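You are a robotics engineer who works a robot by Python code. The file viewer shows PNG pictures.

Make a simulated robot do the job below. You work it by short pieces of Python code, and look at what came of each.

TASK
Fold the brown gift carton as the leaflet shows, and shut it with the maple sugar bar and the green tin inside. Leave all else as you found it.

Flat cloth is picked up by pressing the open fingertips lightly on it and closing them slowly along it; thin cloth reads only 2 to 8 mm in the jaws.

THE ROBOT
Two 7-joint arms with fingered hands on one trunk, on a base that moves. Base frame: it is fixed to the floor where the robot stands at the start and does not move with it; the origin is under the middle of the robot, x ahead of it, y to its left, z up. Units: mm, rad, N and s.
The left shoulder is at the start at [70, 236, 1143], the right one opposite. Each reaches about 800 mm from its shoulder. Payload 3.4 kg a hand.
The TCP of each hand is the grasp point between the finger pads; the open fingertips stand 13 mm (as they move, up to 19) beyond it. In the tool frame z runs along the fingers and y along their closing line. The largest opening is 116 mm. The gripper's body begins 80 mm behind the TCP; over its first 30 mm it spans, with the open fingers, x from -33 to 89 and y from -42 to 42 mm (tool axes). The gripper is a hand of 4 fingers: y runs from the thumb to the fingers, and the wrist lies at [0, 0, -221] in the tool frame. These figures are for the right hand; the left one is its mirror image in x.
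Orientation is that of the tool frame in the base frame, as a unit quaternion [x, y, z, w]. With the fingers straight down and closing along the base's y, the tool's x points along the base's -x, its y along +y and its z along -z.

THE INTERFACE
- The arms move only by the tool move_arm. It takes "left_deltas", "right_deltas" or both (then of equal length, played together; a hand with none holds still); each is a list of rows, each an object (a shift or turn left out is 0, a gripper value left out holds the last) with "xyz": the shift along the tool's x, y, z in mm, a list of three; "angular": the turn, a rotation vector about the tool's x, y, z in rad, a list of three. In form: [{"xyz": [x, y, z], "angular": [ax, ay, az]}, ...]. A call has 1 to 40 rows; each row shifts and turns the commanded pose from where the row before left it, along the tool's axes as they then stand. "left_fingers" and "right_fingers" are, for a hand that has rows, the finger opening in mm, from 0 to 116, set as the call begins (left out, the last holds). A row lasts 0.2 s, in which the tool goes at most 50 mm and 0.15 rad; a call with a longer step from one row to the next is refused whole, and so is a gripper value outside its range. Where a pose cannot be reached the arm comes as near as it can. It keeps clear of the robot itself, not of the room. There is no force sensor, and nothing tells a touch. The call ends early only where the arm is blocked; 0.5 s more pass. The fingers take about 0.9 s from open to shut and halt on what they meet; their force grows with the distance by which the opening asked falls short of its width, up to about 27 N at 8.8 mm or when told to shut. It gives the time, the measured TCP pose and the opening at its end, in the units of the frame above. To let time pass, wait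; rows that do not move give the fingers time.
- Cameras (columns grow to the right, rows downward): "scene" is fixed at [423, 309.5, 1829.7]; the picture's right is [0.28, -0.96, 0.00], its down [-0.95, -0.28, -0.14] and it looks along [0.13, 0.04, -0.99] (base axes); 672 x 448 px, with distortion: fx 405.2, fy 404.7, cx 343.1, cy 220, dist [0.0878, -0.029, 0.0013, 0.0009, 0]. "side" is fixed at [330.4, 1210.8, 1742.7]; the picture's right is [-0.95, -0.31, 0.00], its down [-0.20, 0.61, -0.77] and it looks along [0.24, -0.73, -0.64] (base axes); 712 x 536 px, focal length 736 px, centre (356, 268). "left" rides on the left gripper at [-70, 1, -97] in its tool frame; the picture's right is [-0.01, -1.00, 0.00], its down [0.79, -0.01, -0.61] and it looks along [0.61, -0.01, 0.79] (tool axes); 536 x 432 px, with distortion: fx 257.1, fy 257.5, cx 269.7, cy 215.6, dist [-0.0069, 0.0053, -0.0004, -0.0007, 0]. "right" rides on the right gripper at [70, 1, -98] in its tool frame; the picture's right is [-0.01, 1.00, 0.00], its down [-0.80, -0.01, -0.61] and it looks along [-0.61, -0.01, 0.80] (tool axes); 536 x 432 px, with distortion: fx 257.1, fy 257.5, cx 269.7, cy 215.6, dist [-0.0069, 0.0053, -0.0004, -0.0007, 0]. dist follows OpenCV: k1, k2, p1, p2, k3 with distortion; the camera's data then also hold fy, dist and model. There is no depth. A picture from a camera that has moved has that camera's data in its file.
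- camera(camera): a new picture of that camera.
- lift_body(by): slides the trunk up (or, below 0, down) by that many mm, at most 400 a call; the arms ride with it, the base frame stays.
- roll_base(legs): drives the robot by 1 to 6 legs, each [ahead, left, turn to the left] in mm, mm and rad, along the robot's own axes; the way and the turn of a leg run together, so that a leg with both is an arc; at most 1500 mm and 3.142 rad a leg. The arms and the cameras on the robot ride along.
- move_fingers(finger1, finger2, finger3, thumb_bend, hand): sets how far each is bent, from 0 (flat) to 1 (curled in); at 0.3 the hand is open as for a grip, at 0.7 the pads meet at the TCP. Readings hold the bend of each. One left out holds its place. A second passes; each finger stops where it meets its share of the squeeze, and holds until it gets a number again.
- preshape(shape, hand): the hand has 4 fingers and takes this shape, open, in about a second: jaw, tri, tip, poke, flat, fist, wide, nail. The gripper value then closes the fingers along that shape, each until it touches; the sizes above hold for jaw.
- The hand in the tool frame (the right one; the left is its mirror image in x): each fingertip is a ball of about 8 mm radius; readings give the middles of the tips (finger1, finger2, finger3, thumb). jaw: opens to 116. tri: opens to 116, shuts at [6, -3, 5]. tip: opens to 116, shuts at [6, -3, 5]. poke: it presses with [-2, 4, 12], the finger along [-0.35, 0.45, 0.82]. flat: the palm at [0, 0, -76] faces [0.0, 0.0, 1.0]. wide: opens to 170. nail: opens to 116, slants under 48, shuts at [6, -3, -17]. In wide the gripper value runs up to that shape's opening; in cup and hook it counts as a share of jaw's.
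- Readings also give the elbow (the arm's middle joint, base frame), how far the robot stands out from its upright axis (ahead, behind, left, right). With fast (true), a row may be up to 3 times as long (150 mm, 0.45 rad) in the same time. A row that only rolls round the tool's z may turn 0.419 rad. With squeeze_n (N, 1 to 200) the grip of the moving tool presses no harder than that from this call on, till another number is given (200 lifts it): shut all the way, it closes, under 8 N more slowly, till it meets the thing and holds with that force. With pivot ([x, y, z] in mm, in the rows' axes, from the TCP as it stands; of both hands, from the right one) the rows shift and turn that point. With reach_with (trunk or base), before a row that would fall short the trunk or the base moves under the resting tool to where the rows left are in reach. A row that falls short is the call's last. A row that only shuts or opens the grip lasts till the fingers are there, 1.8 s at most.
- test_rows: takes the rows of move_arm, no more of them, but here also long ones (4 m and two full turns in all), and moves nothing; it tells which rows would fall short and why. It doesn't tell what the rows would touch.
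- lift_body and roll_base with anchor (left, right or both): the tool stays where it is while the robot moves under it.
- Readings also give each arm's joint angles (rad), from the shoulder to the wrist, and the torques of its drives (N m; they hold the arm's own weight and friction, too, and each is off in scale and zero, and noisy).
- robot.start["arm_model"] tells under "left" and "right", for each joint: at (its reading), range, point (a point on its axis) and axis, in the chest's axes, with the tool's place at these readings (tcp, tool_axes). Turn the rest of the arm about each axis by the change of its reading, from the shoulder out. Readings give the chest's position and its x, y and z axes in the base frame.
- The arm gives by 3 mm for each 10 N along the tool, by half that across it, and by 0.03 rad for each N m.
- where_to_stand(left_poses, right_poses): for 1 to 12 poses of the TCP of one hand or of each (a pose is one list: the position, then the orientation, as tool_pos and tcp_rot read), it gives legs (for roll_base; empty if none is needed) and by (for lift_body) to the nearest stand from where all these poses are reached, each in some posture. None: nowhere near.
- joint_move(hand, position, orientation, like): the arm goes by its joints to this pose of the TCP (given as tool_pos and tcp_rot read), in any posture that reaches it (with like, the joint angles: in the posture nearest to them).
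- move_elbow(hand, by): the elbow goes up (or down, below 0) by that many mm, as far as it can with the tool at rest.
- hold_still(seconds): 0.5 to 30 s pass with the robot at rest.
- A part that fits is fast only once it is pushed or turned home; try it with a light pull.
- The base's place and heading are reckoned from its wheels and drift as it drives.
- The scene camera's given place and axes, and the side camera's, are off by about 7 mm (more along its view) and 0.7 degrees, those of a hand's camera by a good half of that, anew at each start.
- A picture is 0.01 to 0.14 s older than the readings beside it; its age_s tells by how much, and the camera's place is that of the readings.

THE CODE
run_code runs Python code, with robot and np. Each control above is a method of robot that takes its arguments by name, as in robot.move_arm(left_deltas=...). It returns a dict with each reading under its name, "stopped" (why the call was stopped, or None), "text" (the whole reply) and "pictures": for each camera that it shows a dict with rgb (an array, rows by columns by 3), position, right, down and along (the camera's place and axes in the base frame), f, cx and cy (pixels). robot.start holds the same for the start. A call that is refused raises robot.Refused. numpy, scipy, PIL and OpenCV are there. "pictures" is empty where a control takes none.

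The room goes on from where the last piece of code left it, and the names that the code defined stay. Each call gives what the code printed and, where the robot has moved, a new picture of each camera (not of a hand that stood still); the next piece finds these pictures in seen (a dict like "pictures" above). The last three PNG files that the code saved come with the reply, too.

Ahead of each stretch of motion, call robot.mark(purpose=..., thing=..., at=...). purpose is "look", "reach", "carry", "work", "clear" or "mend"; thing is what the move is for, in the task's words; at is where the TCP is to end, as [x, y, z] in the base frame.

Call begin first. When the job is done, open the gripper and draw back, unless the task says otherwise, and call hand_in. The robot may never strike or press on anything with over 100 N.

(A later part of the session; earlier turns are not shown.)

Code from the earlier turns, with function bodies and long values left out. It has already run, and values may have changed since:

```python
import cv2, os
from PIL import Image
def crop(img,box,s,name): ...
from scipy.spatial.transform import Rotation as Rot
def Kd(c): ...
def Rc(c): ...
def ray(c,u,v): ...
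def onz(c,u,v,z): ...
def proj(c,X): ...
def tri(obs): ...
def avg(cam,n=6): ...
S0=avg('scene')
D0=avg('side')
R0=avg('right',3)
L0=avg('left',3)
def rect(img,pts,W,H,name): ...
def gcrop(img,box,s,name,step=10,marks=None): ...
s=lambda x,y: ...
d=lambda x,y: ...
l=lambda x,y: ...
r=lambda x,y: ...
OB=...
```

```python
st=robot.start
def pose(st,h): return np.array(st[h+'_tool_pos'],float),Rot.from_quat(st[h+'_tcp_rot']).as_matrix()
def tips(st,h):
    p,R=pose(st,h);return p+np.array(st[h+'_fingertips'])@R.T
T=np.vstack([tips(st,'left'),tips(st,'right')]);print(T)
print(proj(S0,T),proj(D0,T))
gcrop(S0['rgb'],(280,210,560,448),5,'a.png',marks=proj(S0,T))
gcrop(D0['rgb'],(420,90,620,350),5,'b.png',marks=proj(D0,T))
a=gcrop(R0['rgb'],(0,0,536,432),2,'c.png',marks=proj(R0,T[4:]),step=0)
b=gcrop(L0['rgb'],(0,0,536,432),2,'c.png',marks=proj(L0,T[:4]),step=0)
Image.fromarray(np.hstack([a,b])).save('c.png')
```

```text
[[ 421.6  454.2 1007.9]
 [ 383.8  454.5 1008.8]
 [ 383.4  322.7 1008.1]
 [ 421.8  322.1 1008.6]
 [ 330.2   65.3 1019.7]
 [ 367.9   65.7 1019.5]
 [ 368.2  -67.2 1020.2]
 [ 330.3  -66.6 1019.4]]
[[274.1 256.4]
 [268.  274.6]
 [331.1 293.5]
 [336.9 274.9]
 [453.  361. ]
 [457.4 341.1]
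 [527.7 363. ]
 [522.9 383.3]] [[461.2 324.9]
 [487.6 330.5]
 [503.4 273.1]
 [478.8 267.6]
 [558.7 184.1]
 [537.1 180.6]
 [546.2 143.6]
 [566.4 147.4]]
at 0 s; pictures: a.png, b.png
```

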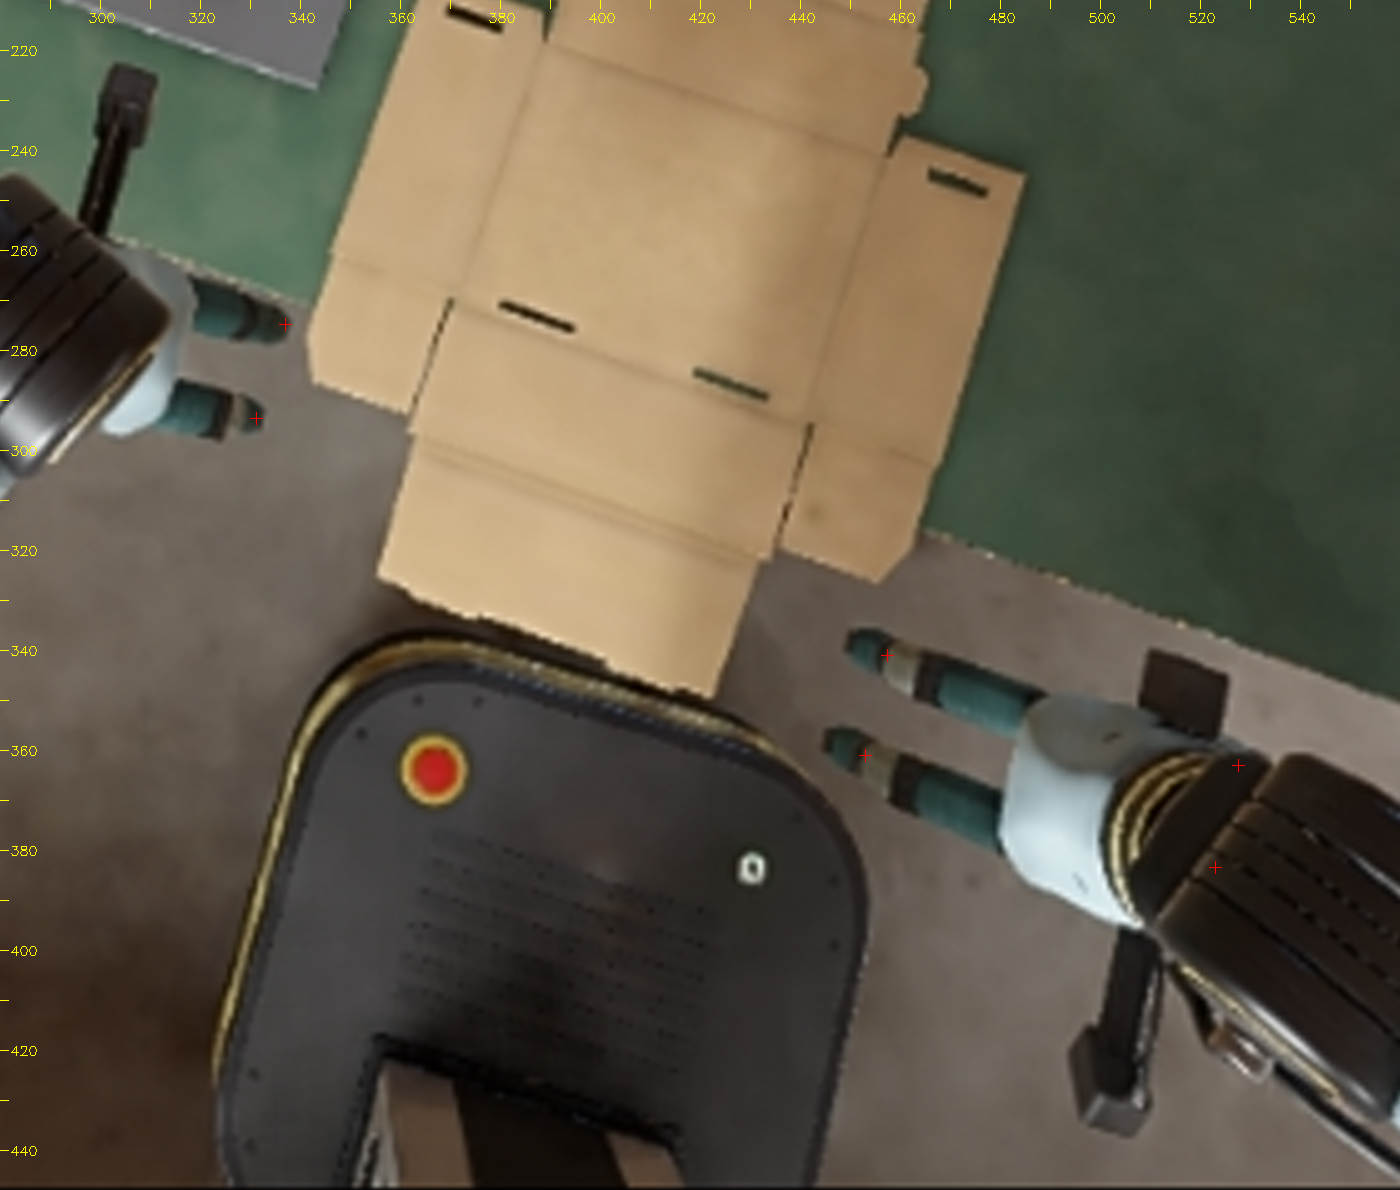

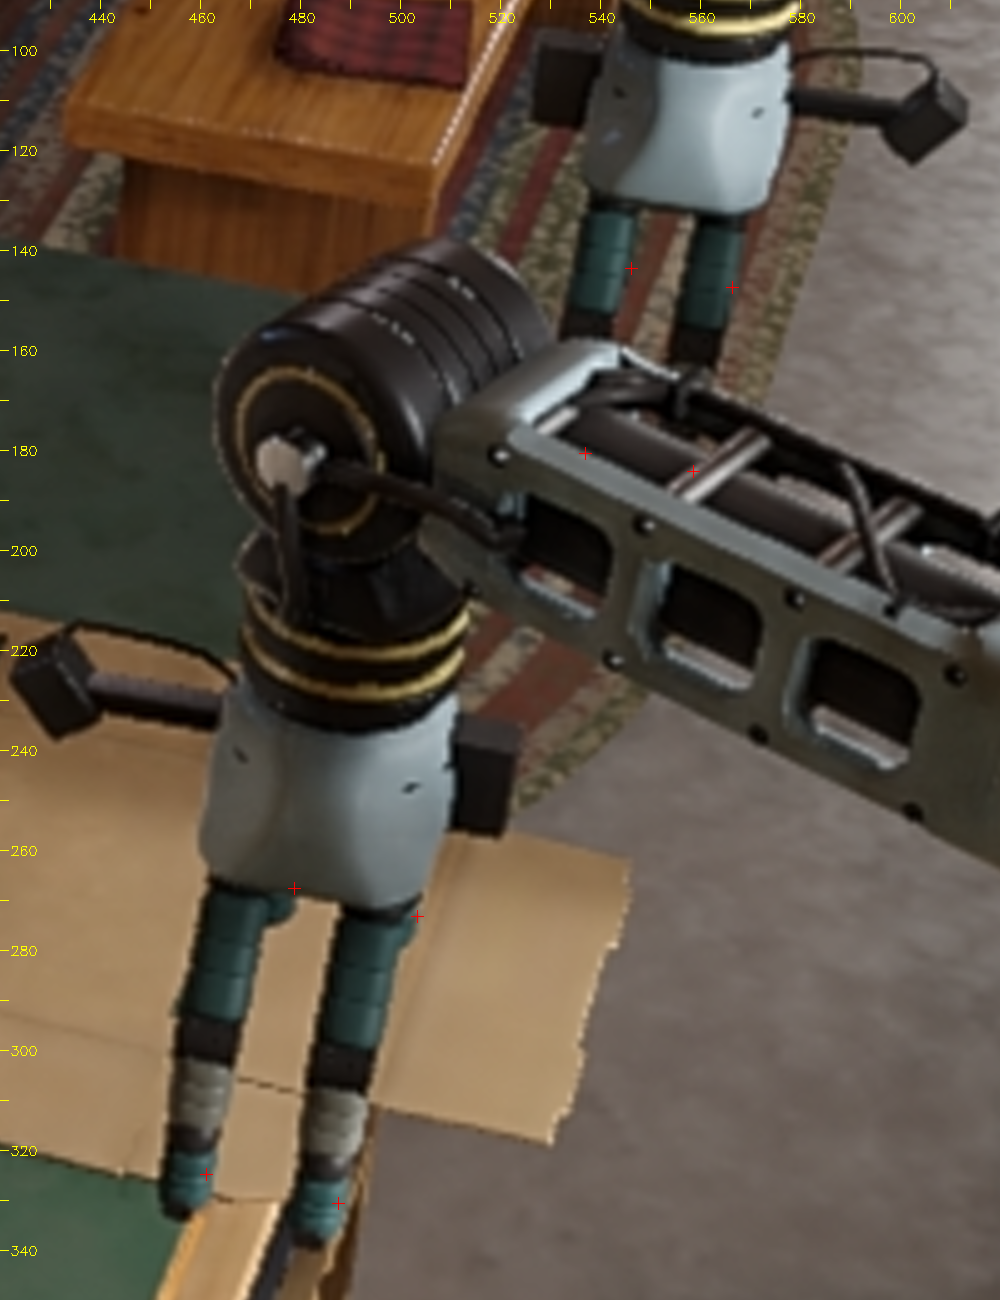

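```python
from scipy.optimize import least_squares
def adj(c,p):
    # p: 3 shift (camera axes), 3 rot (camera axes)
    R=Rc(c);c2=dict(c)
    c2['position']=np.array(c['position'])+R.T@p[:3]
    R2=Rot.from_rotvec(p[3:]).as_matrix()@R
    c2['right'],c2['down'],c2['along']=R2;return c2
names={id(S0):'scene',id(D0):'side',id(R0):'right',id(L0):'left'}
cams=['scene','side','right','left']
KN=[('scene',S0,T[3],334,274.6),('scene',S0,T[2],329.2,292.8),('scene',S0,T[5],453,339.6),('scene',S0,T[4],448.6,359.4),
    ('side',D0,T[0],456.8,328.6),('side',D0,T[1],483.6,334.4)]
keys=list(OB)
X0=np.array([tri(OB[k])[0] for k in keys])
def res(p):
    cp={n:p[6*i:6*i+6] for i,n in enumerate(cams)};z=p[24];X=p[25:].reshape(-1,3);out=[]
    for n in cams:
        sg=np.array([5,5,9,.008,.008,.008]) if n in('scene','side') else np.array([2.5,2.5,4,.005,.005,.005])
        out+=list(cp[n]/sg)
    for k,x in zip(keys,X):
        for c,u,v in OB[k]:
            out+=list((proj(adj(c,cp[names[id(c)]]),x)[0]-[u,v])/0.6)
        out.append((x[2]-z)/1.0)
    for n,c,x,u,v in KN: out+=list((proj(adj(c,cp[n]),x)[0]-[u,v])/0.8)
    return np.array(out)
sol=least_squares(res,np.r_[np.zeros(24),860,X0.ravel()],x_scale='jac',loss='soft_l1')
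p=sol.x;CP={n:p[6*i:6*i+6] for i,n in enumerate(cams)}
with np.printoptions(precision=4): print(CP,p[24],sol.cost)
XB=dict(zip(keys,p[25:].reshape(-1,3)))
for k in keys: print(k,XB[k],[np.round(proj(adj(c,CP[names[id(c)]]),XB[k])[0]-[u,v],1) for c,u,v in OB[k]])
J=sol.jac;cov=np.linalg.inv(J.T@J);print(np.sqrt(np.diag(cov))[24:31])
```

```text
{'scene': array([ 2.0528, -0.7851, -6.1912,  0.0009, -0.0051, -0.0013]), 'side': array([ 1.031 , -2.7211,  0.381 , -0.0022, -0.0049,  0.001 ]), 'right': array([-1.095 ,  1.0261, -1.6026,  0.0072,  0.0088, -0.0003]), 'left': array([-0.9515, -0.1956, -1.2164,  0.0011, -0.0002,  0.0011])} 865.4352911738049 9.509368756834192
tuckL [828.5 203.6 865.6] [array([0.1, 0.2]), array([-0.2,  0.1])]
tuckR [821.5  72.  865.5] [array([-0. ,  0.1]), array([-0.1,  0. ]), array([-0.1, -0. ])]
lidL [774.2 223.8 865. ] [array([-0.3, -0.3]), array([ 0.2, -0.3])]
lidR [766.7  58.4 865.2] [array([-0.1,  0.3]), array([-0.1,  0. ]), array([-0.1,  0.3])]
sideL_back [604.8 298.6 865.4] [array([-0.1,  0.1]), array([-0.1, -0.1])]
sideR_back [589.9  -0.3 865.3] [array([-0.2,  0.3]), array([-0.1,  0.1]), array([-0.1,  0.3])]
baseBL [589.3 234.4 865.4] [array([ 0.1, -0.5]), array([0.3, 0.1])]
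baseBR [580.7  64.2 865.5] [array([ 0., -0.]), array([0., 0.]), array([-0., -0.])]
baseFL [457.5 245.8 865.4] [array([-0.2, -0.4]), array([-0.1,  0.3]), array([-0.3,  0.5])]
baseFR [448.2  68.3 865.2] [array([-0. ,  0.3]), array([0. , 0.2])]
sideL_front [460.8 306.1 866.1] [array([0.3, 0.2]), array([ 0.6, -0.1]), array([-0.2, -0.4]), array([-0. , -0.3])]
sideR_front [446.4   6.6 865.5] [array([ 0. , -0.1]), array([-0. , -0.1])]
earL [401.  297.2 865.3] [array([-0. , -0.2]), array([0. , 0.1])]
earR [387.3  21.8 865.4] [array([ 0.3, -0.1]), array([ 0.1, -0.1])]
frontL [392.  248.4 865.5] [array([ 0. , -0.2]), array([ 0.1, -0.2]), array([ 0.1, -0.3])]
frontR [383.1  70.9 865.5] [array([-0. , -0.1]), array([-0. , -0.1])]
innerL [323.9 244.8 865.2] [array([-0.3, -0.1]), array([0.2, 0.2]), array([-0.1,  0.1])]
innerR [316.   81.8 865.3] [array([ 0.4, -0. ]), array([0.1, 0. ]), array([0.1, 0.1])]
slotL [459.6 203.8 865.5] [array([0.1, 0.1]), array([-0., -0.])]
slotR [455.3 108.7 865.5] [array([-0.1, -0. ]), array([-0., -0.])]
sslotL [589.3 270.5 865.6] [array([0.2, 0. ]), array([-0. ,  0.2])]
sslotR [577.4  29.1 865.5] [array([0.2, 0.1]), array([-0.2, -0.1]), array([ 0.1, -0.1])]
[1.9 2.5 2.3 2.1 2.5 2.3 2.2]
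at 0 s; pictures: none, as the robot has not moved
```

```python
def fix(c,n): return adj(c,CP[n])
S1,D1,R1,L1=fix(S0,'scene'),fix(D0,'side'),fix(R0,'right'),fix(L0,'left')
ax=(XB['tuckL']+XB['tuckR']+XB['lidL']+XB['lidR']-XB['innerL']-XB['innerR']-XB['frontL']-XB['frontR'])
yaw=np.arctan2(ax[1],ax[0]);print(np.degrees(yaw))
ZT=865.4
O=(XB['baseFL']+XB['baseFR'])/2;O[2]=ZT
def frame(O,yaw):
    return np.array(O,float),Rot.from_euler('z',yaw).as_matrix()
CO,CR=frame(O,yaw)
def W(u,v=None,w=None):
    x=np.array(u,float) if v is None else np.array([u,v,w],float)
    return CO+x@CR.T
def C(X): return (np.array(X,float)-CO)@CR
for k in keys: print(k,C(XB[k]))
def ortho(c,ur,vr,w,s,name,step=20,img=None,marks=None):
    us=np.arange(ur[1],ur[0],-1/s);vs=np.arange(vr[1],vr[0],-1/s)
    V,U=np.meshgrid(vs,us)
    X=W(np.stack([U.ravel(),V.ravel(),np.full(U.size,w)],1))
    uv=proj(c,X).reshape(U.shape+(2,)).astype(np.float32)
    o=cv2.remap(c['rgb'],uv[...,0],uv[...,1],cv2.INTER_CUBIC)
    for u in range(int(np.ceil(ur[0]/step))*step,int(ur[1]),step):
        y=int((ur[1]-u)*s);cv2.line(o,(0,y),(10,y),(255,255,0),1);cv2.putText(o,str(u),(12,y+4),0,.4,(255,255,0),1)
    for v in range(int(np.ceil(vr[0]/step))*step,int(vr[1]),step):
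        x=int((vr[1]-v)*s);cv2.line(o,(x,0),(x,10),(255,255,0),1);cv2.putText(o,str(v),(x-10,22),0,.4,(255,255,0),1)
    if marks is not None:
        for m in marks: cv2.drawMarker(o,(int((vr[1]-m[1])*s),int((ur[1]-m[0])*s)),(255,0,0),cv2.MARKER_CROSS,12,1)
    if name: Image.fromarray(o).save(name)
    return o
ortho(S1,(-150,400),(-200,420),0,2.5,'a.png')
ortho(R1,(-150,230),(-170,170),0,4,'b.png')
ortho(D1,(-150,400),(-200,420),0,2.5,'c.png')
```

```text
-2.836060983264685
tuckL [372.9  65.    0.2]
tuckR [372.4 -66.7   0.1]
lidL [317.6  82.6  -0.4]
lidR [318.3 -83.   -0.2]
sideL_back [144.8 148.8  -0. ]
sideR_back [ 144.6 -150.4   -0.1]
baseBL [132.5  84.    0. ]
baseBR [132.2 -86.5   0.1]
baseFL [ 0.2 88.8  0. ]
baseFR [ -0.2 -88.8  -0.2]
sideL_front [  0.6 149.2   0.7]
sideR_front [   1.  -150.6    0.1]
earL [-58.8 137.4  -0.1]
earR [ -58.8 -138.4    0. ]
frontL [-65.3  88.2   0.1]
frontR [-65.4 -89.5   0.1]
innerL [-133.2   81.3   -0.2]
innerR [-133.   -82.    -0.1]
slotL [ 4.4 47.   0.1]
slotR [  4.9 -48.2   0.1]
sslotL [130.7 120.1   0.2]
sslotR [ 130.7 -121.6    0.1]
at 0 s; pictures: a.png, b.png, c.png
```

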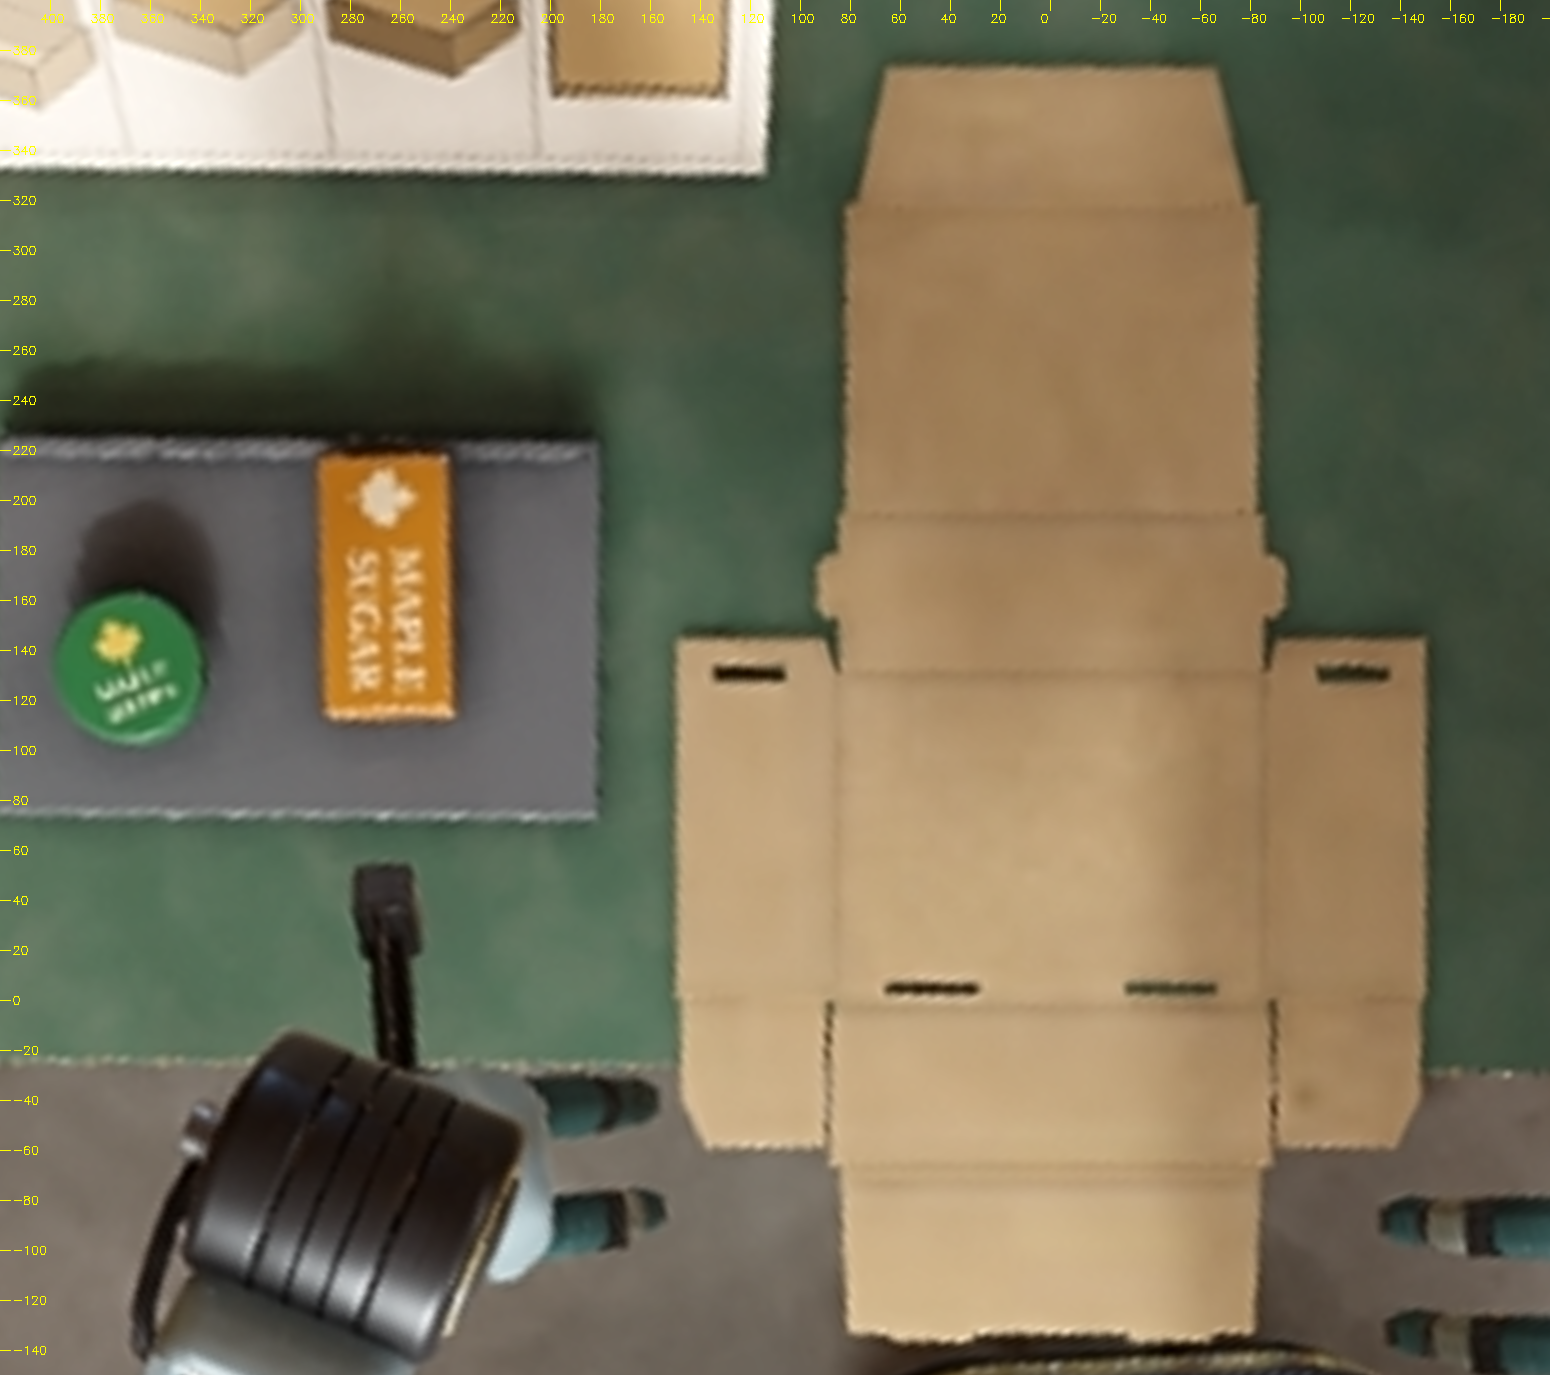

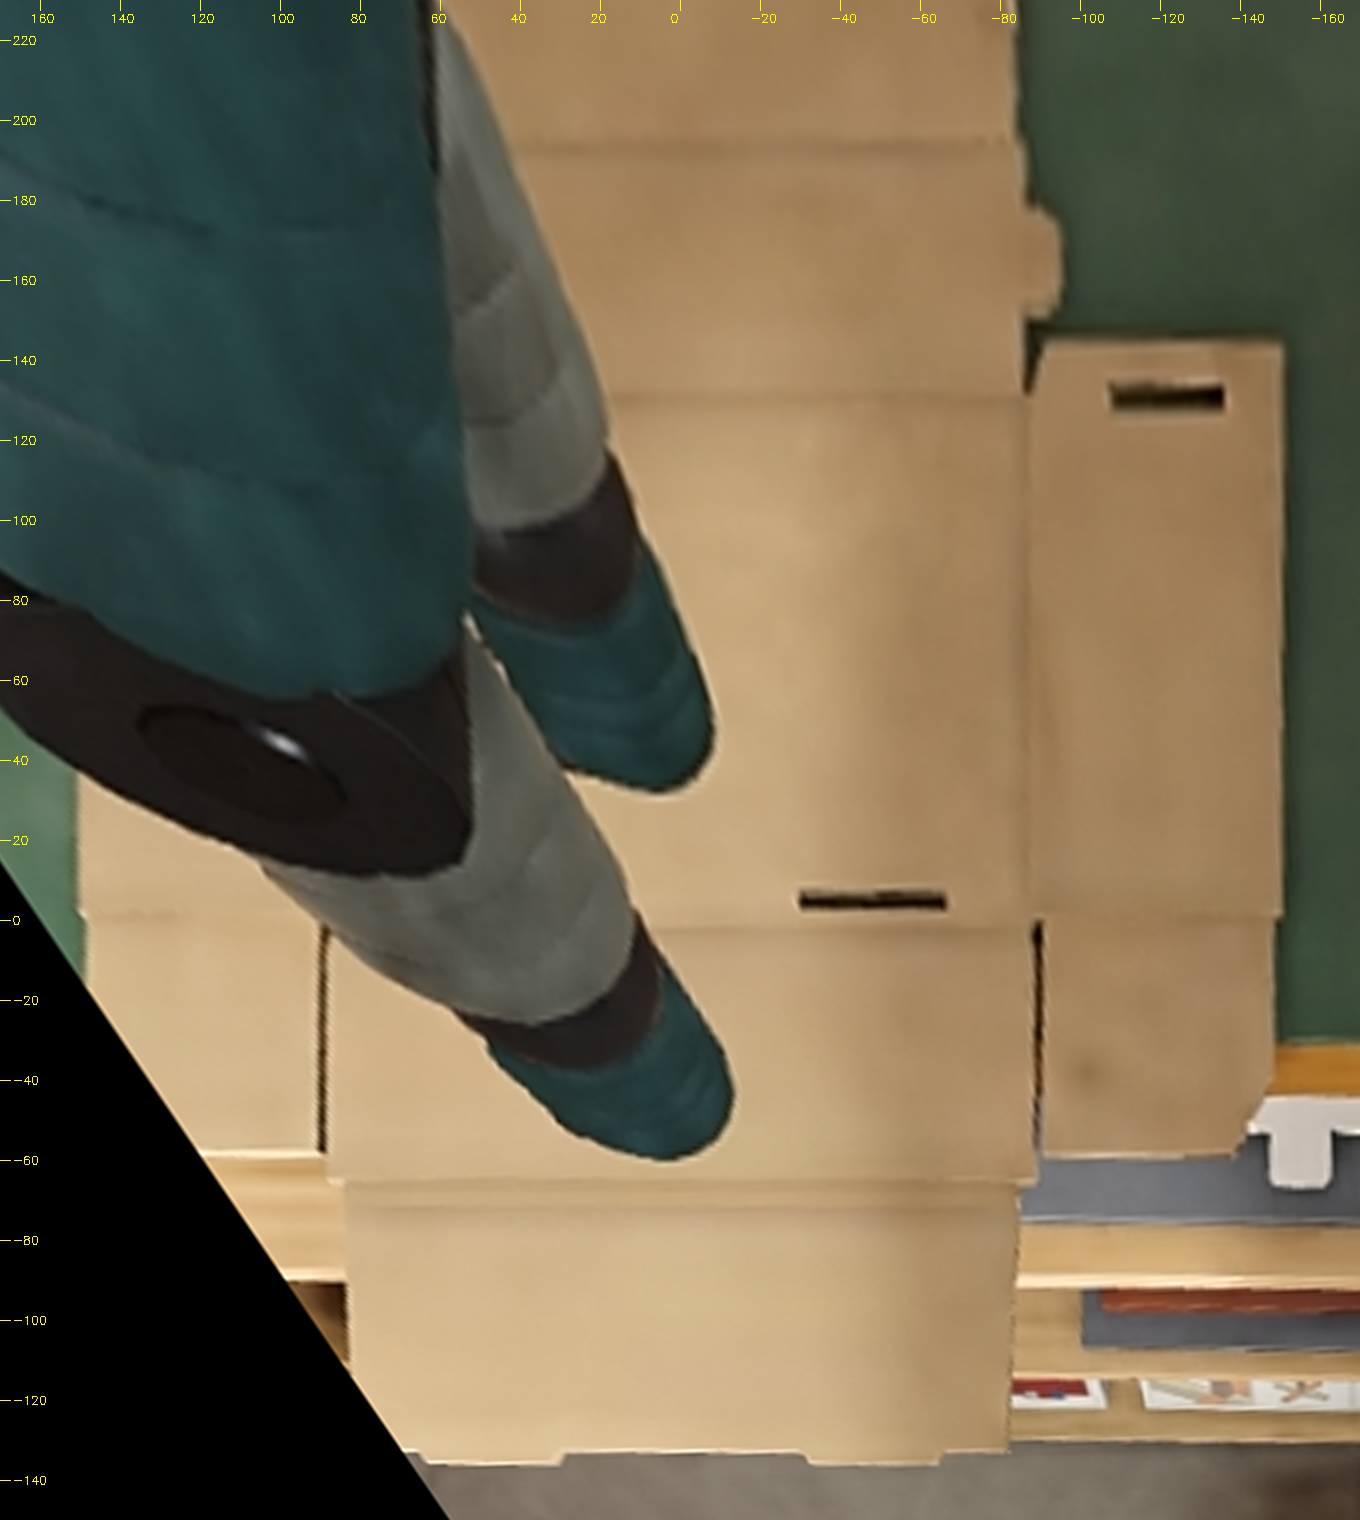

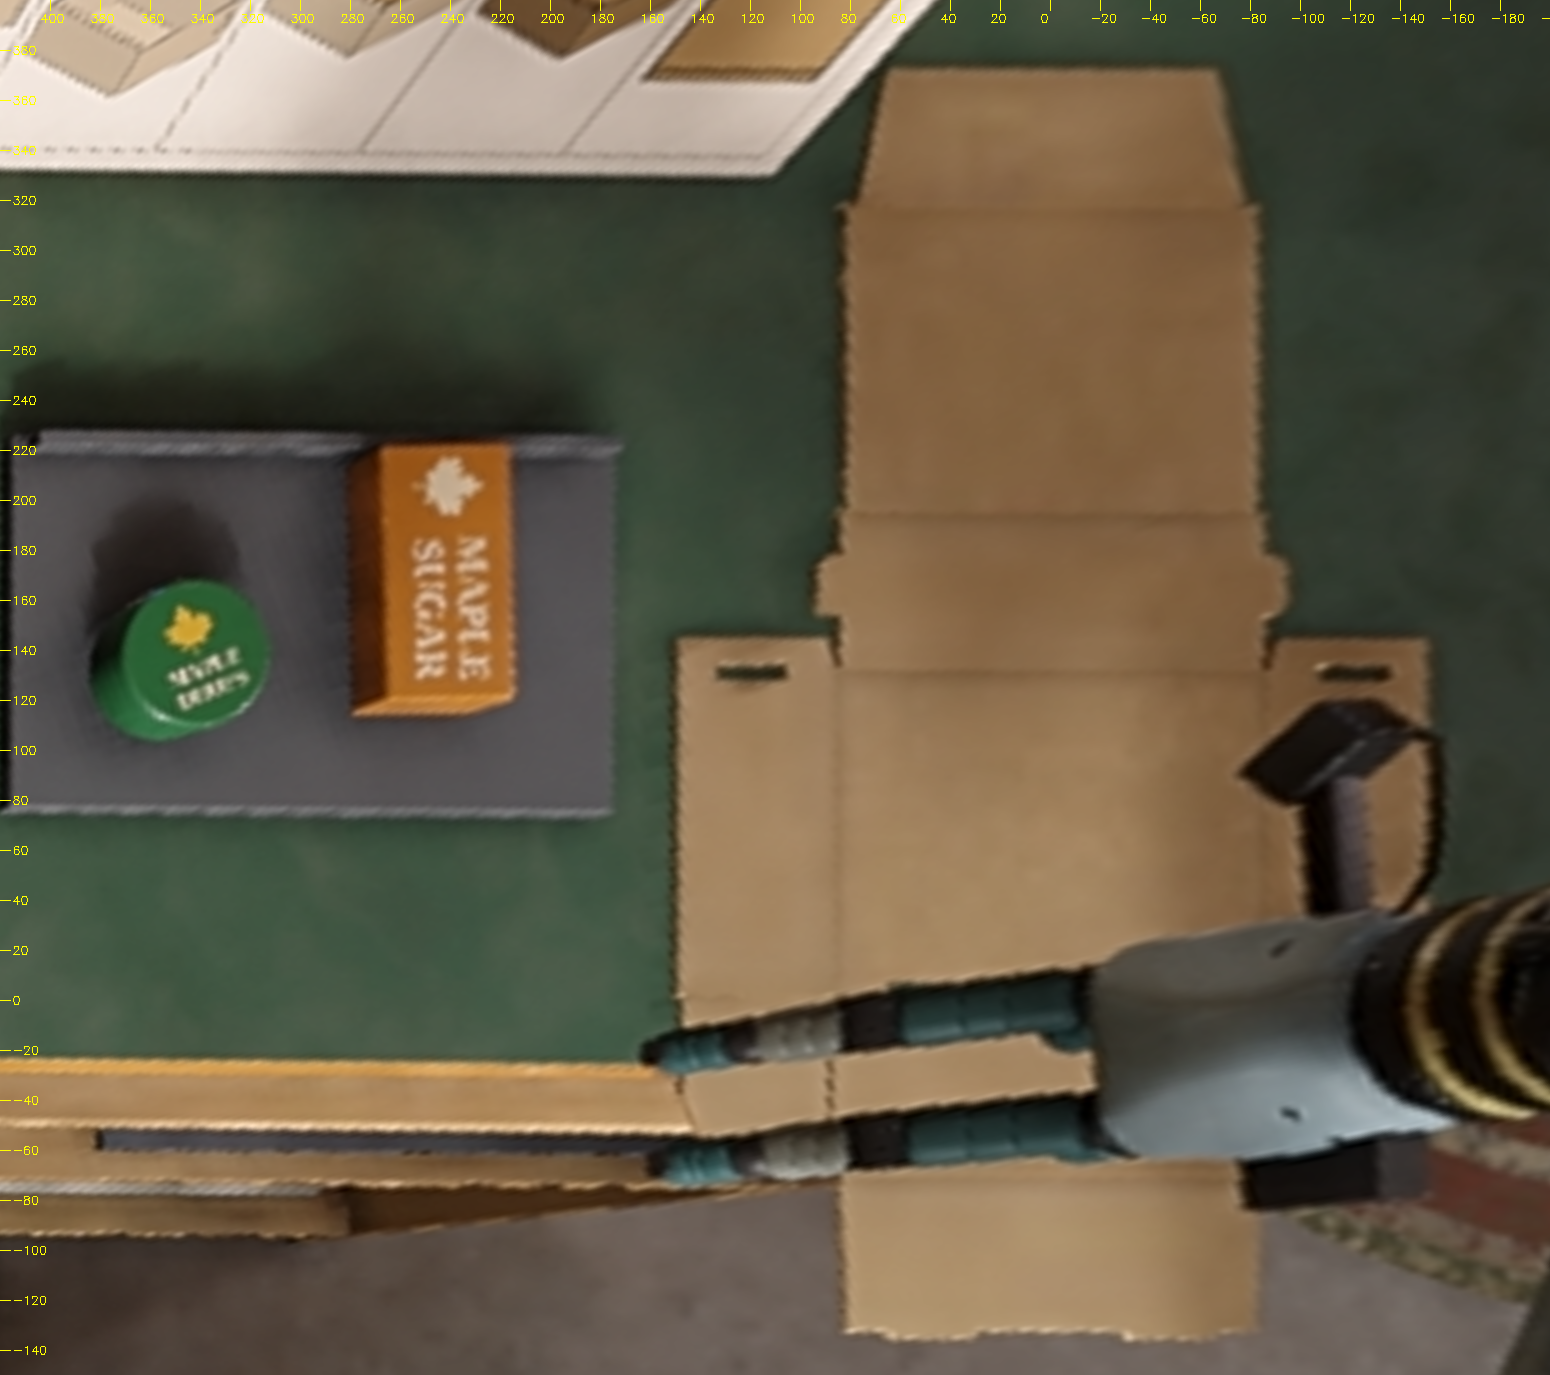

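```python
lib = r'''
import numpy as np, cv2
from PIL import Image
from scipy.spatial.transform import Rotation as Rot, Slerp
from scipy.optimize import least_squares
rad=np.radians
def unit(v): v=np.array(v,float); return v/np.linalg.norm(v)
def RV(ax,deg): return Rot.from_rotvec(unit(ax)*rad(deg)).as_matrix()
def ori(z,x=None,y=None):
    z=unit(z)
    if x is not None:
        x=np.array(x,float);x=unit(x-z*(x@z));y=np.cross(z,x)
    else:
        y=np.array(y,float);y=unit(y-z*(y@z));x=np.cross(y,z)
    return np.stack([x,y,z],1)
# ---------- carton model (u ahead, v left, w up; top face of the base is w=0)
HW=-1.0
def hinge(p,ax,deg):
    R=RV(ax,deg);p=np.array(p,float);T=np.eye(4);T[:3,:3]=R;T[:3,3]=p-R@p;return T
def mir(P): return [(a,-b) for a,b in P]
def sym(P): return P+mir(P)[::-1]
POLY={'base':sym([(-2,86),(131,86)]),
 'back':sym([(131,85),(152,85),(152,91),(156,94),(174,94),(178,91),(178,85),(194,85)]),
 'lid':sym([(194,83),(318,83)]),'tuck':sym([(318,77),(372.5,66)]),
 'sL':[(0.5,86),(131,86),(145,90),(145,150),(0.5,150)],
 'eL':[(0.5,90),(0.5,148),(-42,148),(-59,138),(-59,90)],
 'front':sym([(-2,88.5),(-65,88.5)]),'ridge':sym([(-65,83),(-72,83)]),
 'inner':sym([(-72,83),(-133,82),(-133,64),(-136.5,63),(-136.5,32),(-133,30)])}
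POLY['sR']=mir(POLY['sL']);POLY['eR']=mir(POLY['eL'])
SL=[(127.7,106.5),(133.7,106.5),(133.7,135.5),(127.7,135.5)];BS=[(2.5,29.5),(7,29.5),(7,66),(2.5,66)]
HOLES={'sL':[SL],'sR':[mir(SL)],'base':[BS,mir(BS)]}
def panels(a):
    g=lambda k:a.get(k,0.)
    T={'base':np.eye(4)}
    T['back']=hinge((131,0,HW),(0,-1,0),g('back'))
    T['lid']=T['back']@hinge((194,0,HW),(0,-1,0),g('lid'))
    T['tuck']=T['lid']@hinge((318,0,HW),(0,-1,0),g('tuck'))
    T['sL']=hinge((0,86,HW),(1,0,0),g('sL'));T['sR']=hinge((0,-86,HW),(-1,0,0),g('sR'))
    T['eL']=T['sL']@hinge((.5,0,HW),(0,1,0),g('eL'));T['eR']=T['sR']@hinge((.5,0,HW),(0,1,0),g('eR'))
    T['front']=hinge((-2,0,HW),(0,1,0),g('front'))
    T['ridge']=T['front']@hinge((-65,0,HW),(0,1,0),g('ridge'))
    T['inner']=T['ridge']@hinge((-72,0,HW),(0,1,0),g('inner'))
    return T
def Tbox(a):
    T=np.eye(4);T[:3,:3]=Rot.from_euler('z',a['yaw'],degrees=True).as_matrix();T[:3,3]=[a['x'],a['y'],a['z']]
    if a.get('rock',0): T=T@hinge((a['edge'],0,-2),(0,-1,0),a['rock'])
    return T
def app(T,P): return np.array(P,float)@T[:3,:3].T+T[:3,3]
def ppt(a,name,u,v,w=0): return app(Tbox(a)@panels(a)[name],[u,v,w])
def outlines(a):
    T=panels(a);B=Tbox(a);o=[]
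    for k,P in POLY.items():
        for Q in [P]+HOLES.get(k,[]):
            o.append((k,app(B@T[k],[(u,v,0) for u,v in Q])))
    return o
def polyd(P,q):
    P=np.array(P,float);d=np.full(len(q),1e9);ins=np.zeros(len(q),bool)
    for i in range(len(P)):
        A,B=P[i],P[(i+1)%len(P)];e=B-A
        t=np.clip((q-A)@e/(e@e),0,1);d=np.minimum(d,np.linalg.norm(q-A-t[:,None]*e,axis=1))
        with np.errstate(divide='ignore',invalid='ignore'):
            ins^=((A[1]>q[:,1])!=(B[1]>q[:,1]))&(q[:,0]<(B[0]-A[0])*(q[:,1]-A[1])/(B[1]-A[1])+A[0])
    return np.where(ins,0,d)
# ---------- hand model (spheres)
def jawtips(w,h):
    y=w/2+8;z=5+6*max(0,1-((y-37)/29)**2)
    t=np.array([[19,y,z],[-19,y,z],[-19,-y,z],[19,-y,z]],float)
    if h=='left': t[:,0]*=-1
    return t
def _box(lo,hi,r=6,st=10):
    g=[np.linspace(l+r,h-r,max(2,int((h-l-2*r)/st)+2)) for l,h in zip(lo,hi)]
    G=np.stack(np.meshgrid(*g,indexing='ij'),-1);m=np.ones(G.shape[:3],bool);m[1:-1,1:-1,1:-1]=False
    return np.c_[G[m],np.full(m.sum(),r)]
def handsph(h,t):
    if np.isscalar(t): t=jawtips(t,h)
    S=[];N=[];sg=-1 if h=='left' else 1
    roots=np.array([[19*sg,31,-88],[-19*sg,31,-88],[-19*sg,-31,-88],[19*sg,-31,-88]],float)
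    for i in range(4):
        for s in np.linspace(0,1,20):
            S.append(np.r_[t[i]+(roots[i]-t[i])*s,8+3.5*min(1,s*1.8)]);N.append('f%d%s'%(i+1,'t' if s==0 else ''))
    for nm,b in [('body',_box((-33,-42,-165),(33,42,-78))),('cam',_box((52,-16,-120),(89,16,-80))),('cam',_box((33,-6,-130),(60,6,-108),5)),('bbox',_box((-53,-22,-168),(-33,22,-122))),('wrist',np.array([[0,0,-175,36],[0,0,-221,58]],float))]:
        b=b.copy();b[:,0]*=sg;S+=list(b);N+=[nm]*len(b)
    return np.array(S),np.array(N)
def handworld(h,p,R,t):
    S,N=handsph(h,t);return np.c_[S[:,:3]@R.T+p,S[:,3]],N
def clear(h,p,R,t,a,lim=12,skip=()):
    S,N=handworld(h,p,R,t);T=panels(a);B=Tbox(a);out=[]
    for k,P in POLY.items():
        if k in skip: continue
        q=app(np.linalg.inv(B@T[k]),S[:,:3]);d=np.hypot(polyd(P,q[:,:2]),q[:,2]+1)-1-S[:,3]
        i=d.argmin()
        if d[i]<lim: out.append('%s:%s %.1f%s'%(k,N[i],d[i],'(in)' if q[i,2]>-1 else '(out)'))
    e=(S[:,:3]-TABLE[0])@TABLE[1];dz=S[:,2]-TABLE[0][2]
    d=np.where((e>0)&(dz<0),np.maximum(-e,dz),np.hypot(np.minimum(e,0),np.maximum(dz,0)))-S[:,3];i=d.argmin()
    if d[i]<lim: out.append('TABLE:%s %.1f'%(N[i],d[i]))
    for nm,(c,Rb,hs) in OBST.items():
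        d=np.linalg.norm(np.maximum(np.abs((S[:,:3]-c)@Rb)-hs,0),axis=1)-S[:,3];i=d.argmin()
        if d[i]<lim+8: out.append('%s:%s %.1f'%(nm,N[i],d[i]))
    return out
def hh(L,R_):
    A,Na=handworld('left',*L);B,Nb=handworld('right',*R_)
    d=np.linalg.norm(A[:,None,:3]-B[None,:,:3],axis=2)-A[:,3][:,None]-B[:,3][None]
    i,j=np.unravel_index(d.argmin(),d.shape);return round(float(d[i,j]),1),str(Na[i]),str(Nb[j])
OBST={}
# ---------- arm model
def fk(h,q,chest):
    m=AM[h];T=np.eye(4);pts=[]
    for i in range(7):
        pts.append(app(T,m['point'][i]));T=T@hinge(m['point'][i],m['axis'][i],np.degrees(q[i]-m['at'][i]))
    return app(T,m['tcp'])+chest,T[:3,:3]@np.array(m['tool_axes']).T,np.array(pts)+chest
def ik(h,p,R,q0,chest):
    m=AM[h];lo,hi=np.array(m['range']).T;q0=np.clip(q0,lo+1e-3,hi-1e-3)
    def f(q):
        a,B,_=fk(h,q,chest);return np.r_[a-p,200*Rot.from_matrix(B@R.T).as_rotvec(),1.0*(q-q0),3*np.maximum(0,.25-np.minimum(q-lo,hi-q))*5]
    s=least_squares(f,q0,bounds=(lo,hi));return s.x,np.linalg.norm(s.fun[:6])
'''
open('lib.py','w').write(lib);exec(lib)
AM=robot.start['arm_model']
# table edge and goods
for uv in [(187,216),(250,238),(520,337),(592,361)]: print(onz(S1,*uv,863.4),C(onz(S1,*uv,863.4)))
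def o2px(c,u,v): return (c,*proj(c,W(u,v,0))[0])
oa=lambda c,x,y:o2px(c,400-y/2.5,420-x/2.5)
G={'barFL':[oa(S1,319,455),oa(D1,383,447)],'barFR':[oa(S1,451,455),oa(D1,511,444)],'barNR':[oa(S1,454,707),oa(D1,514,692)],'barNL':[oa(S1,324,707),oa(D1,387,694)],
   'tin':[oa(S1,129,663),oa(D1,196,650)],'trayNR':[oa(S1,598,816),oa(D1,611,812)],'trayFR':[oa(S1,598,443),oa(D1,622,443)]}
for k,o in G.items():
    X,e=tri(o);print(k,X,C(X),e)
gcrop(S0['rgb'],(240,130,380,235),9,'a.png');gcrop(D0['rgb'],(245,290,410,440),8,'b.png');gcrop(R0['rgb'],(270,250,330,310),16,'c.png')
```

```text
[457.7 702.  863.4] [-22.1 544.5  -2. ]
[448.8 542.2 863.4] [-23.1 384.5  -2. ]
[ 407.5 -123.1  863.4] [ -31.5 -282.    -2. ]
[ 403.6 -283.8  863.4] [ -27.3 -442.8   -2. ]
barFL [677.7 434.9 890. ] [210.9 288.6  24.6] [array([-0. ,  0.3]), array([-0.4, -0.1])]
barFR [676.3 383.7 888.5] [212.  237.4  23.1] [array([ 0., -0.]), array([-0.,  0.])]
barNR [578.8 387.5 888.6] [114.4 236.4  23.2] [array([ 0.1, -0.4]), array([0.5, 0.2])]
barNL [580.7 438.  889.8] [113.8 286.9  24.4] [array([ 0. , -0.2]), array([0.2, 0.1])]
tin [601.1 512.7 891.5] [130.4 362.5  26.1] [array([ 0. , -0.1]), array([0.1, 0.1])]
trayNR [535.1 333.9 870.5] [ 73.4 180.7   5.1] [array([ 0. , -0.2]), array([0.2, 0.1])]
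trayFR [681.  326.3 874.6] [219.5 180.3   9.2] [array([-0. ,  0.3]), array([-0.5, -0.1])]
at 0 s; pictures: a.png, b.png, c.png
```

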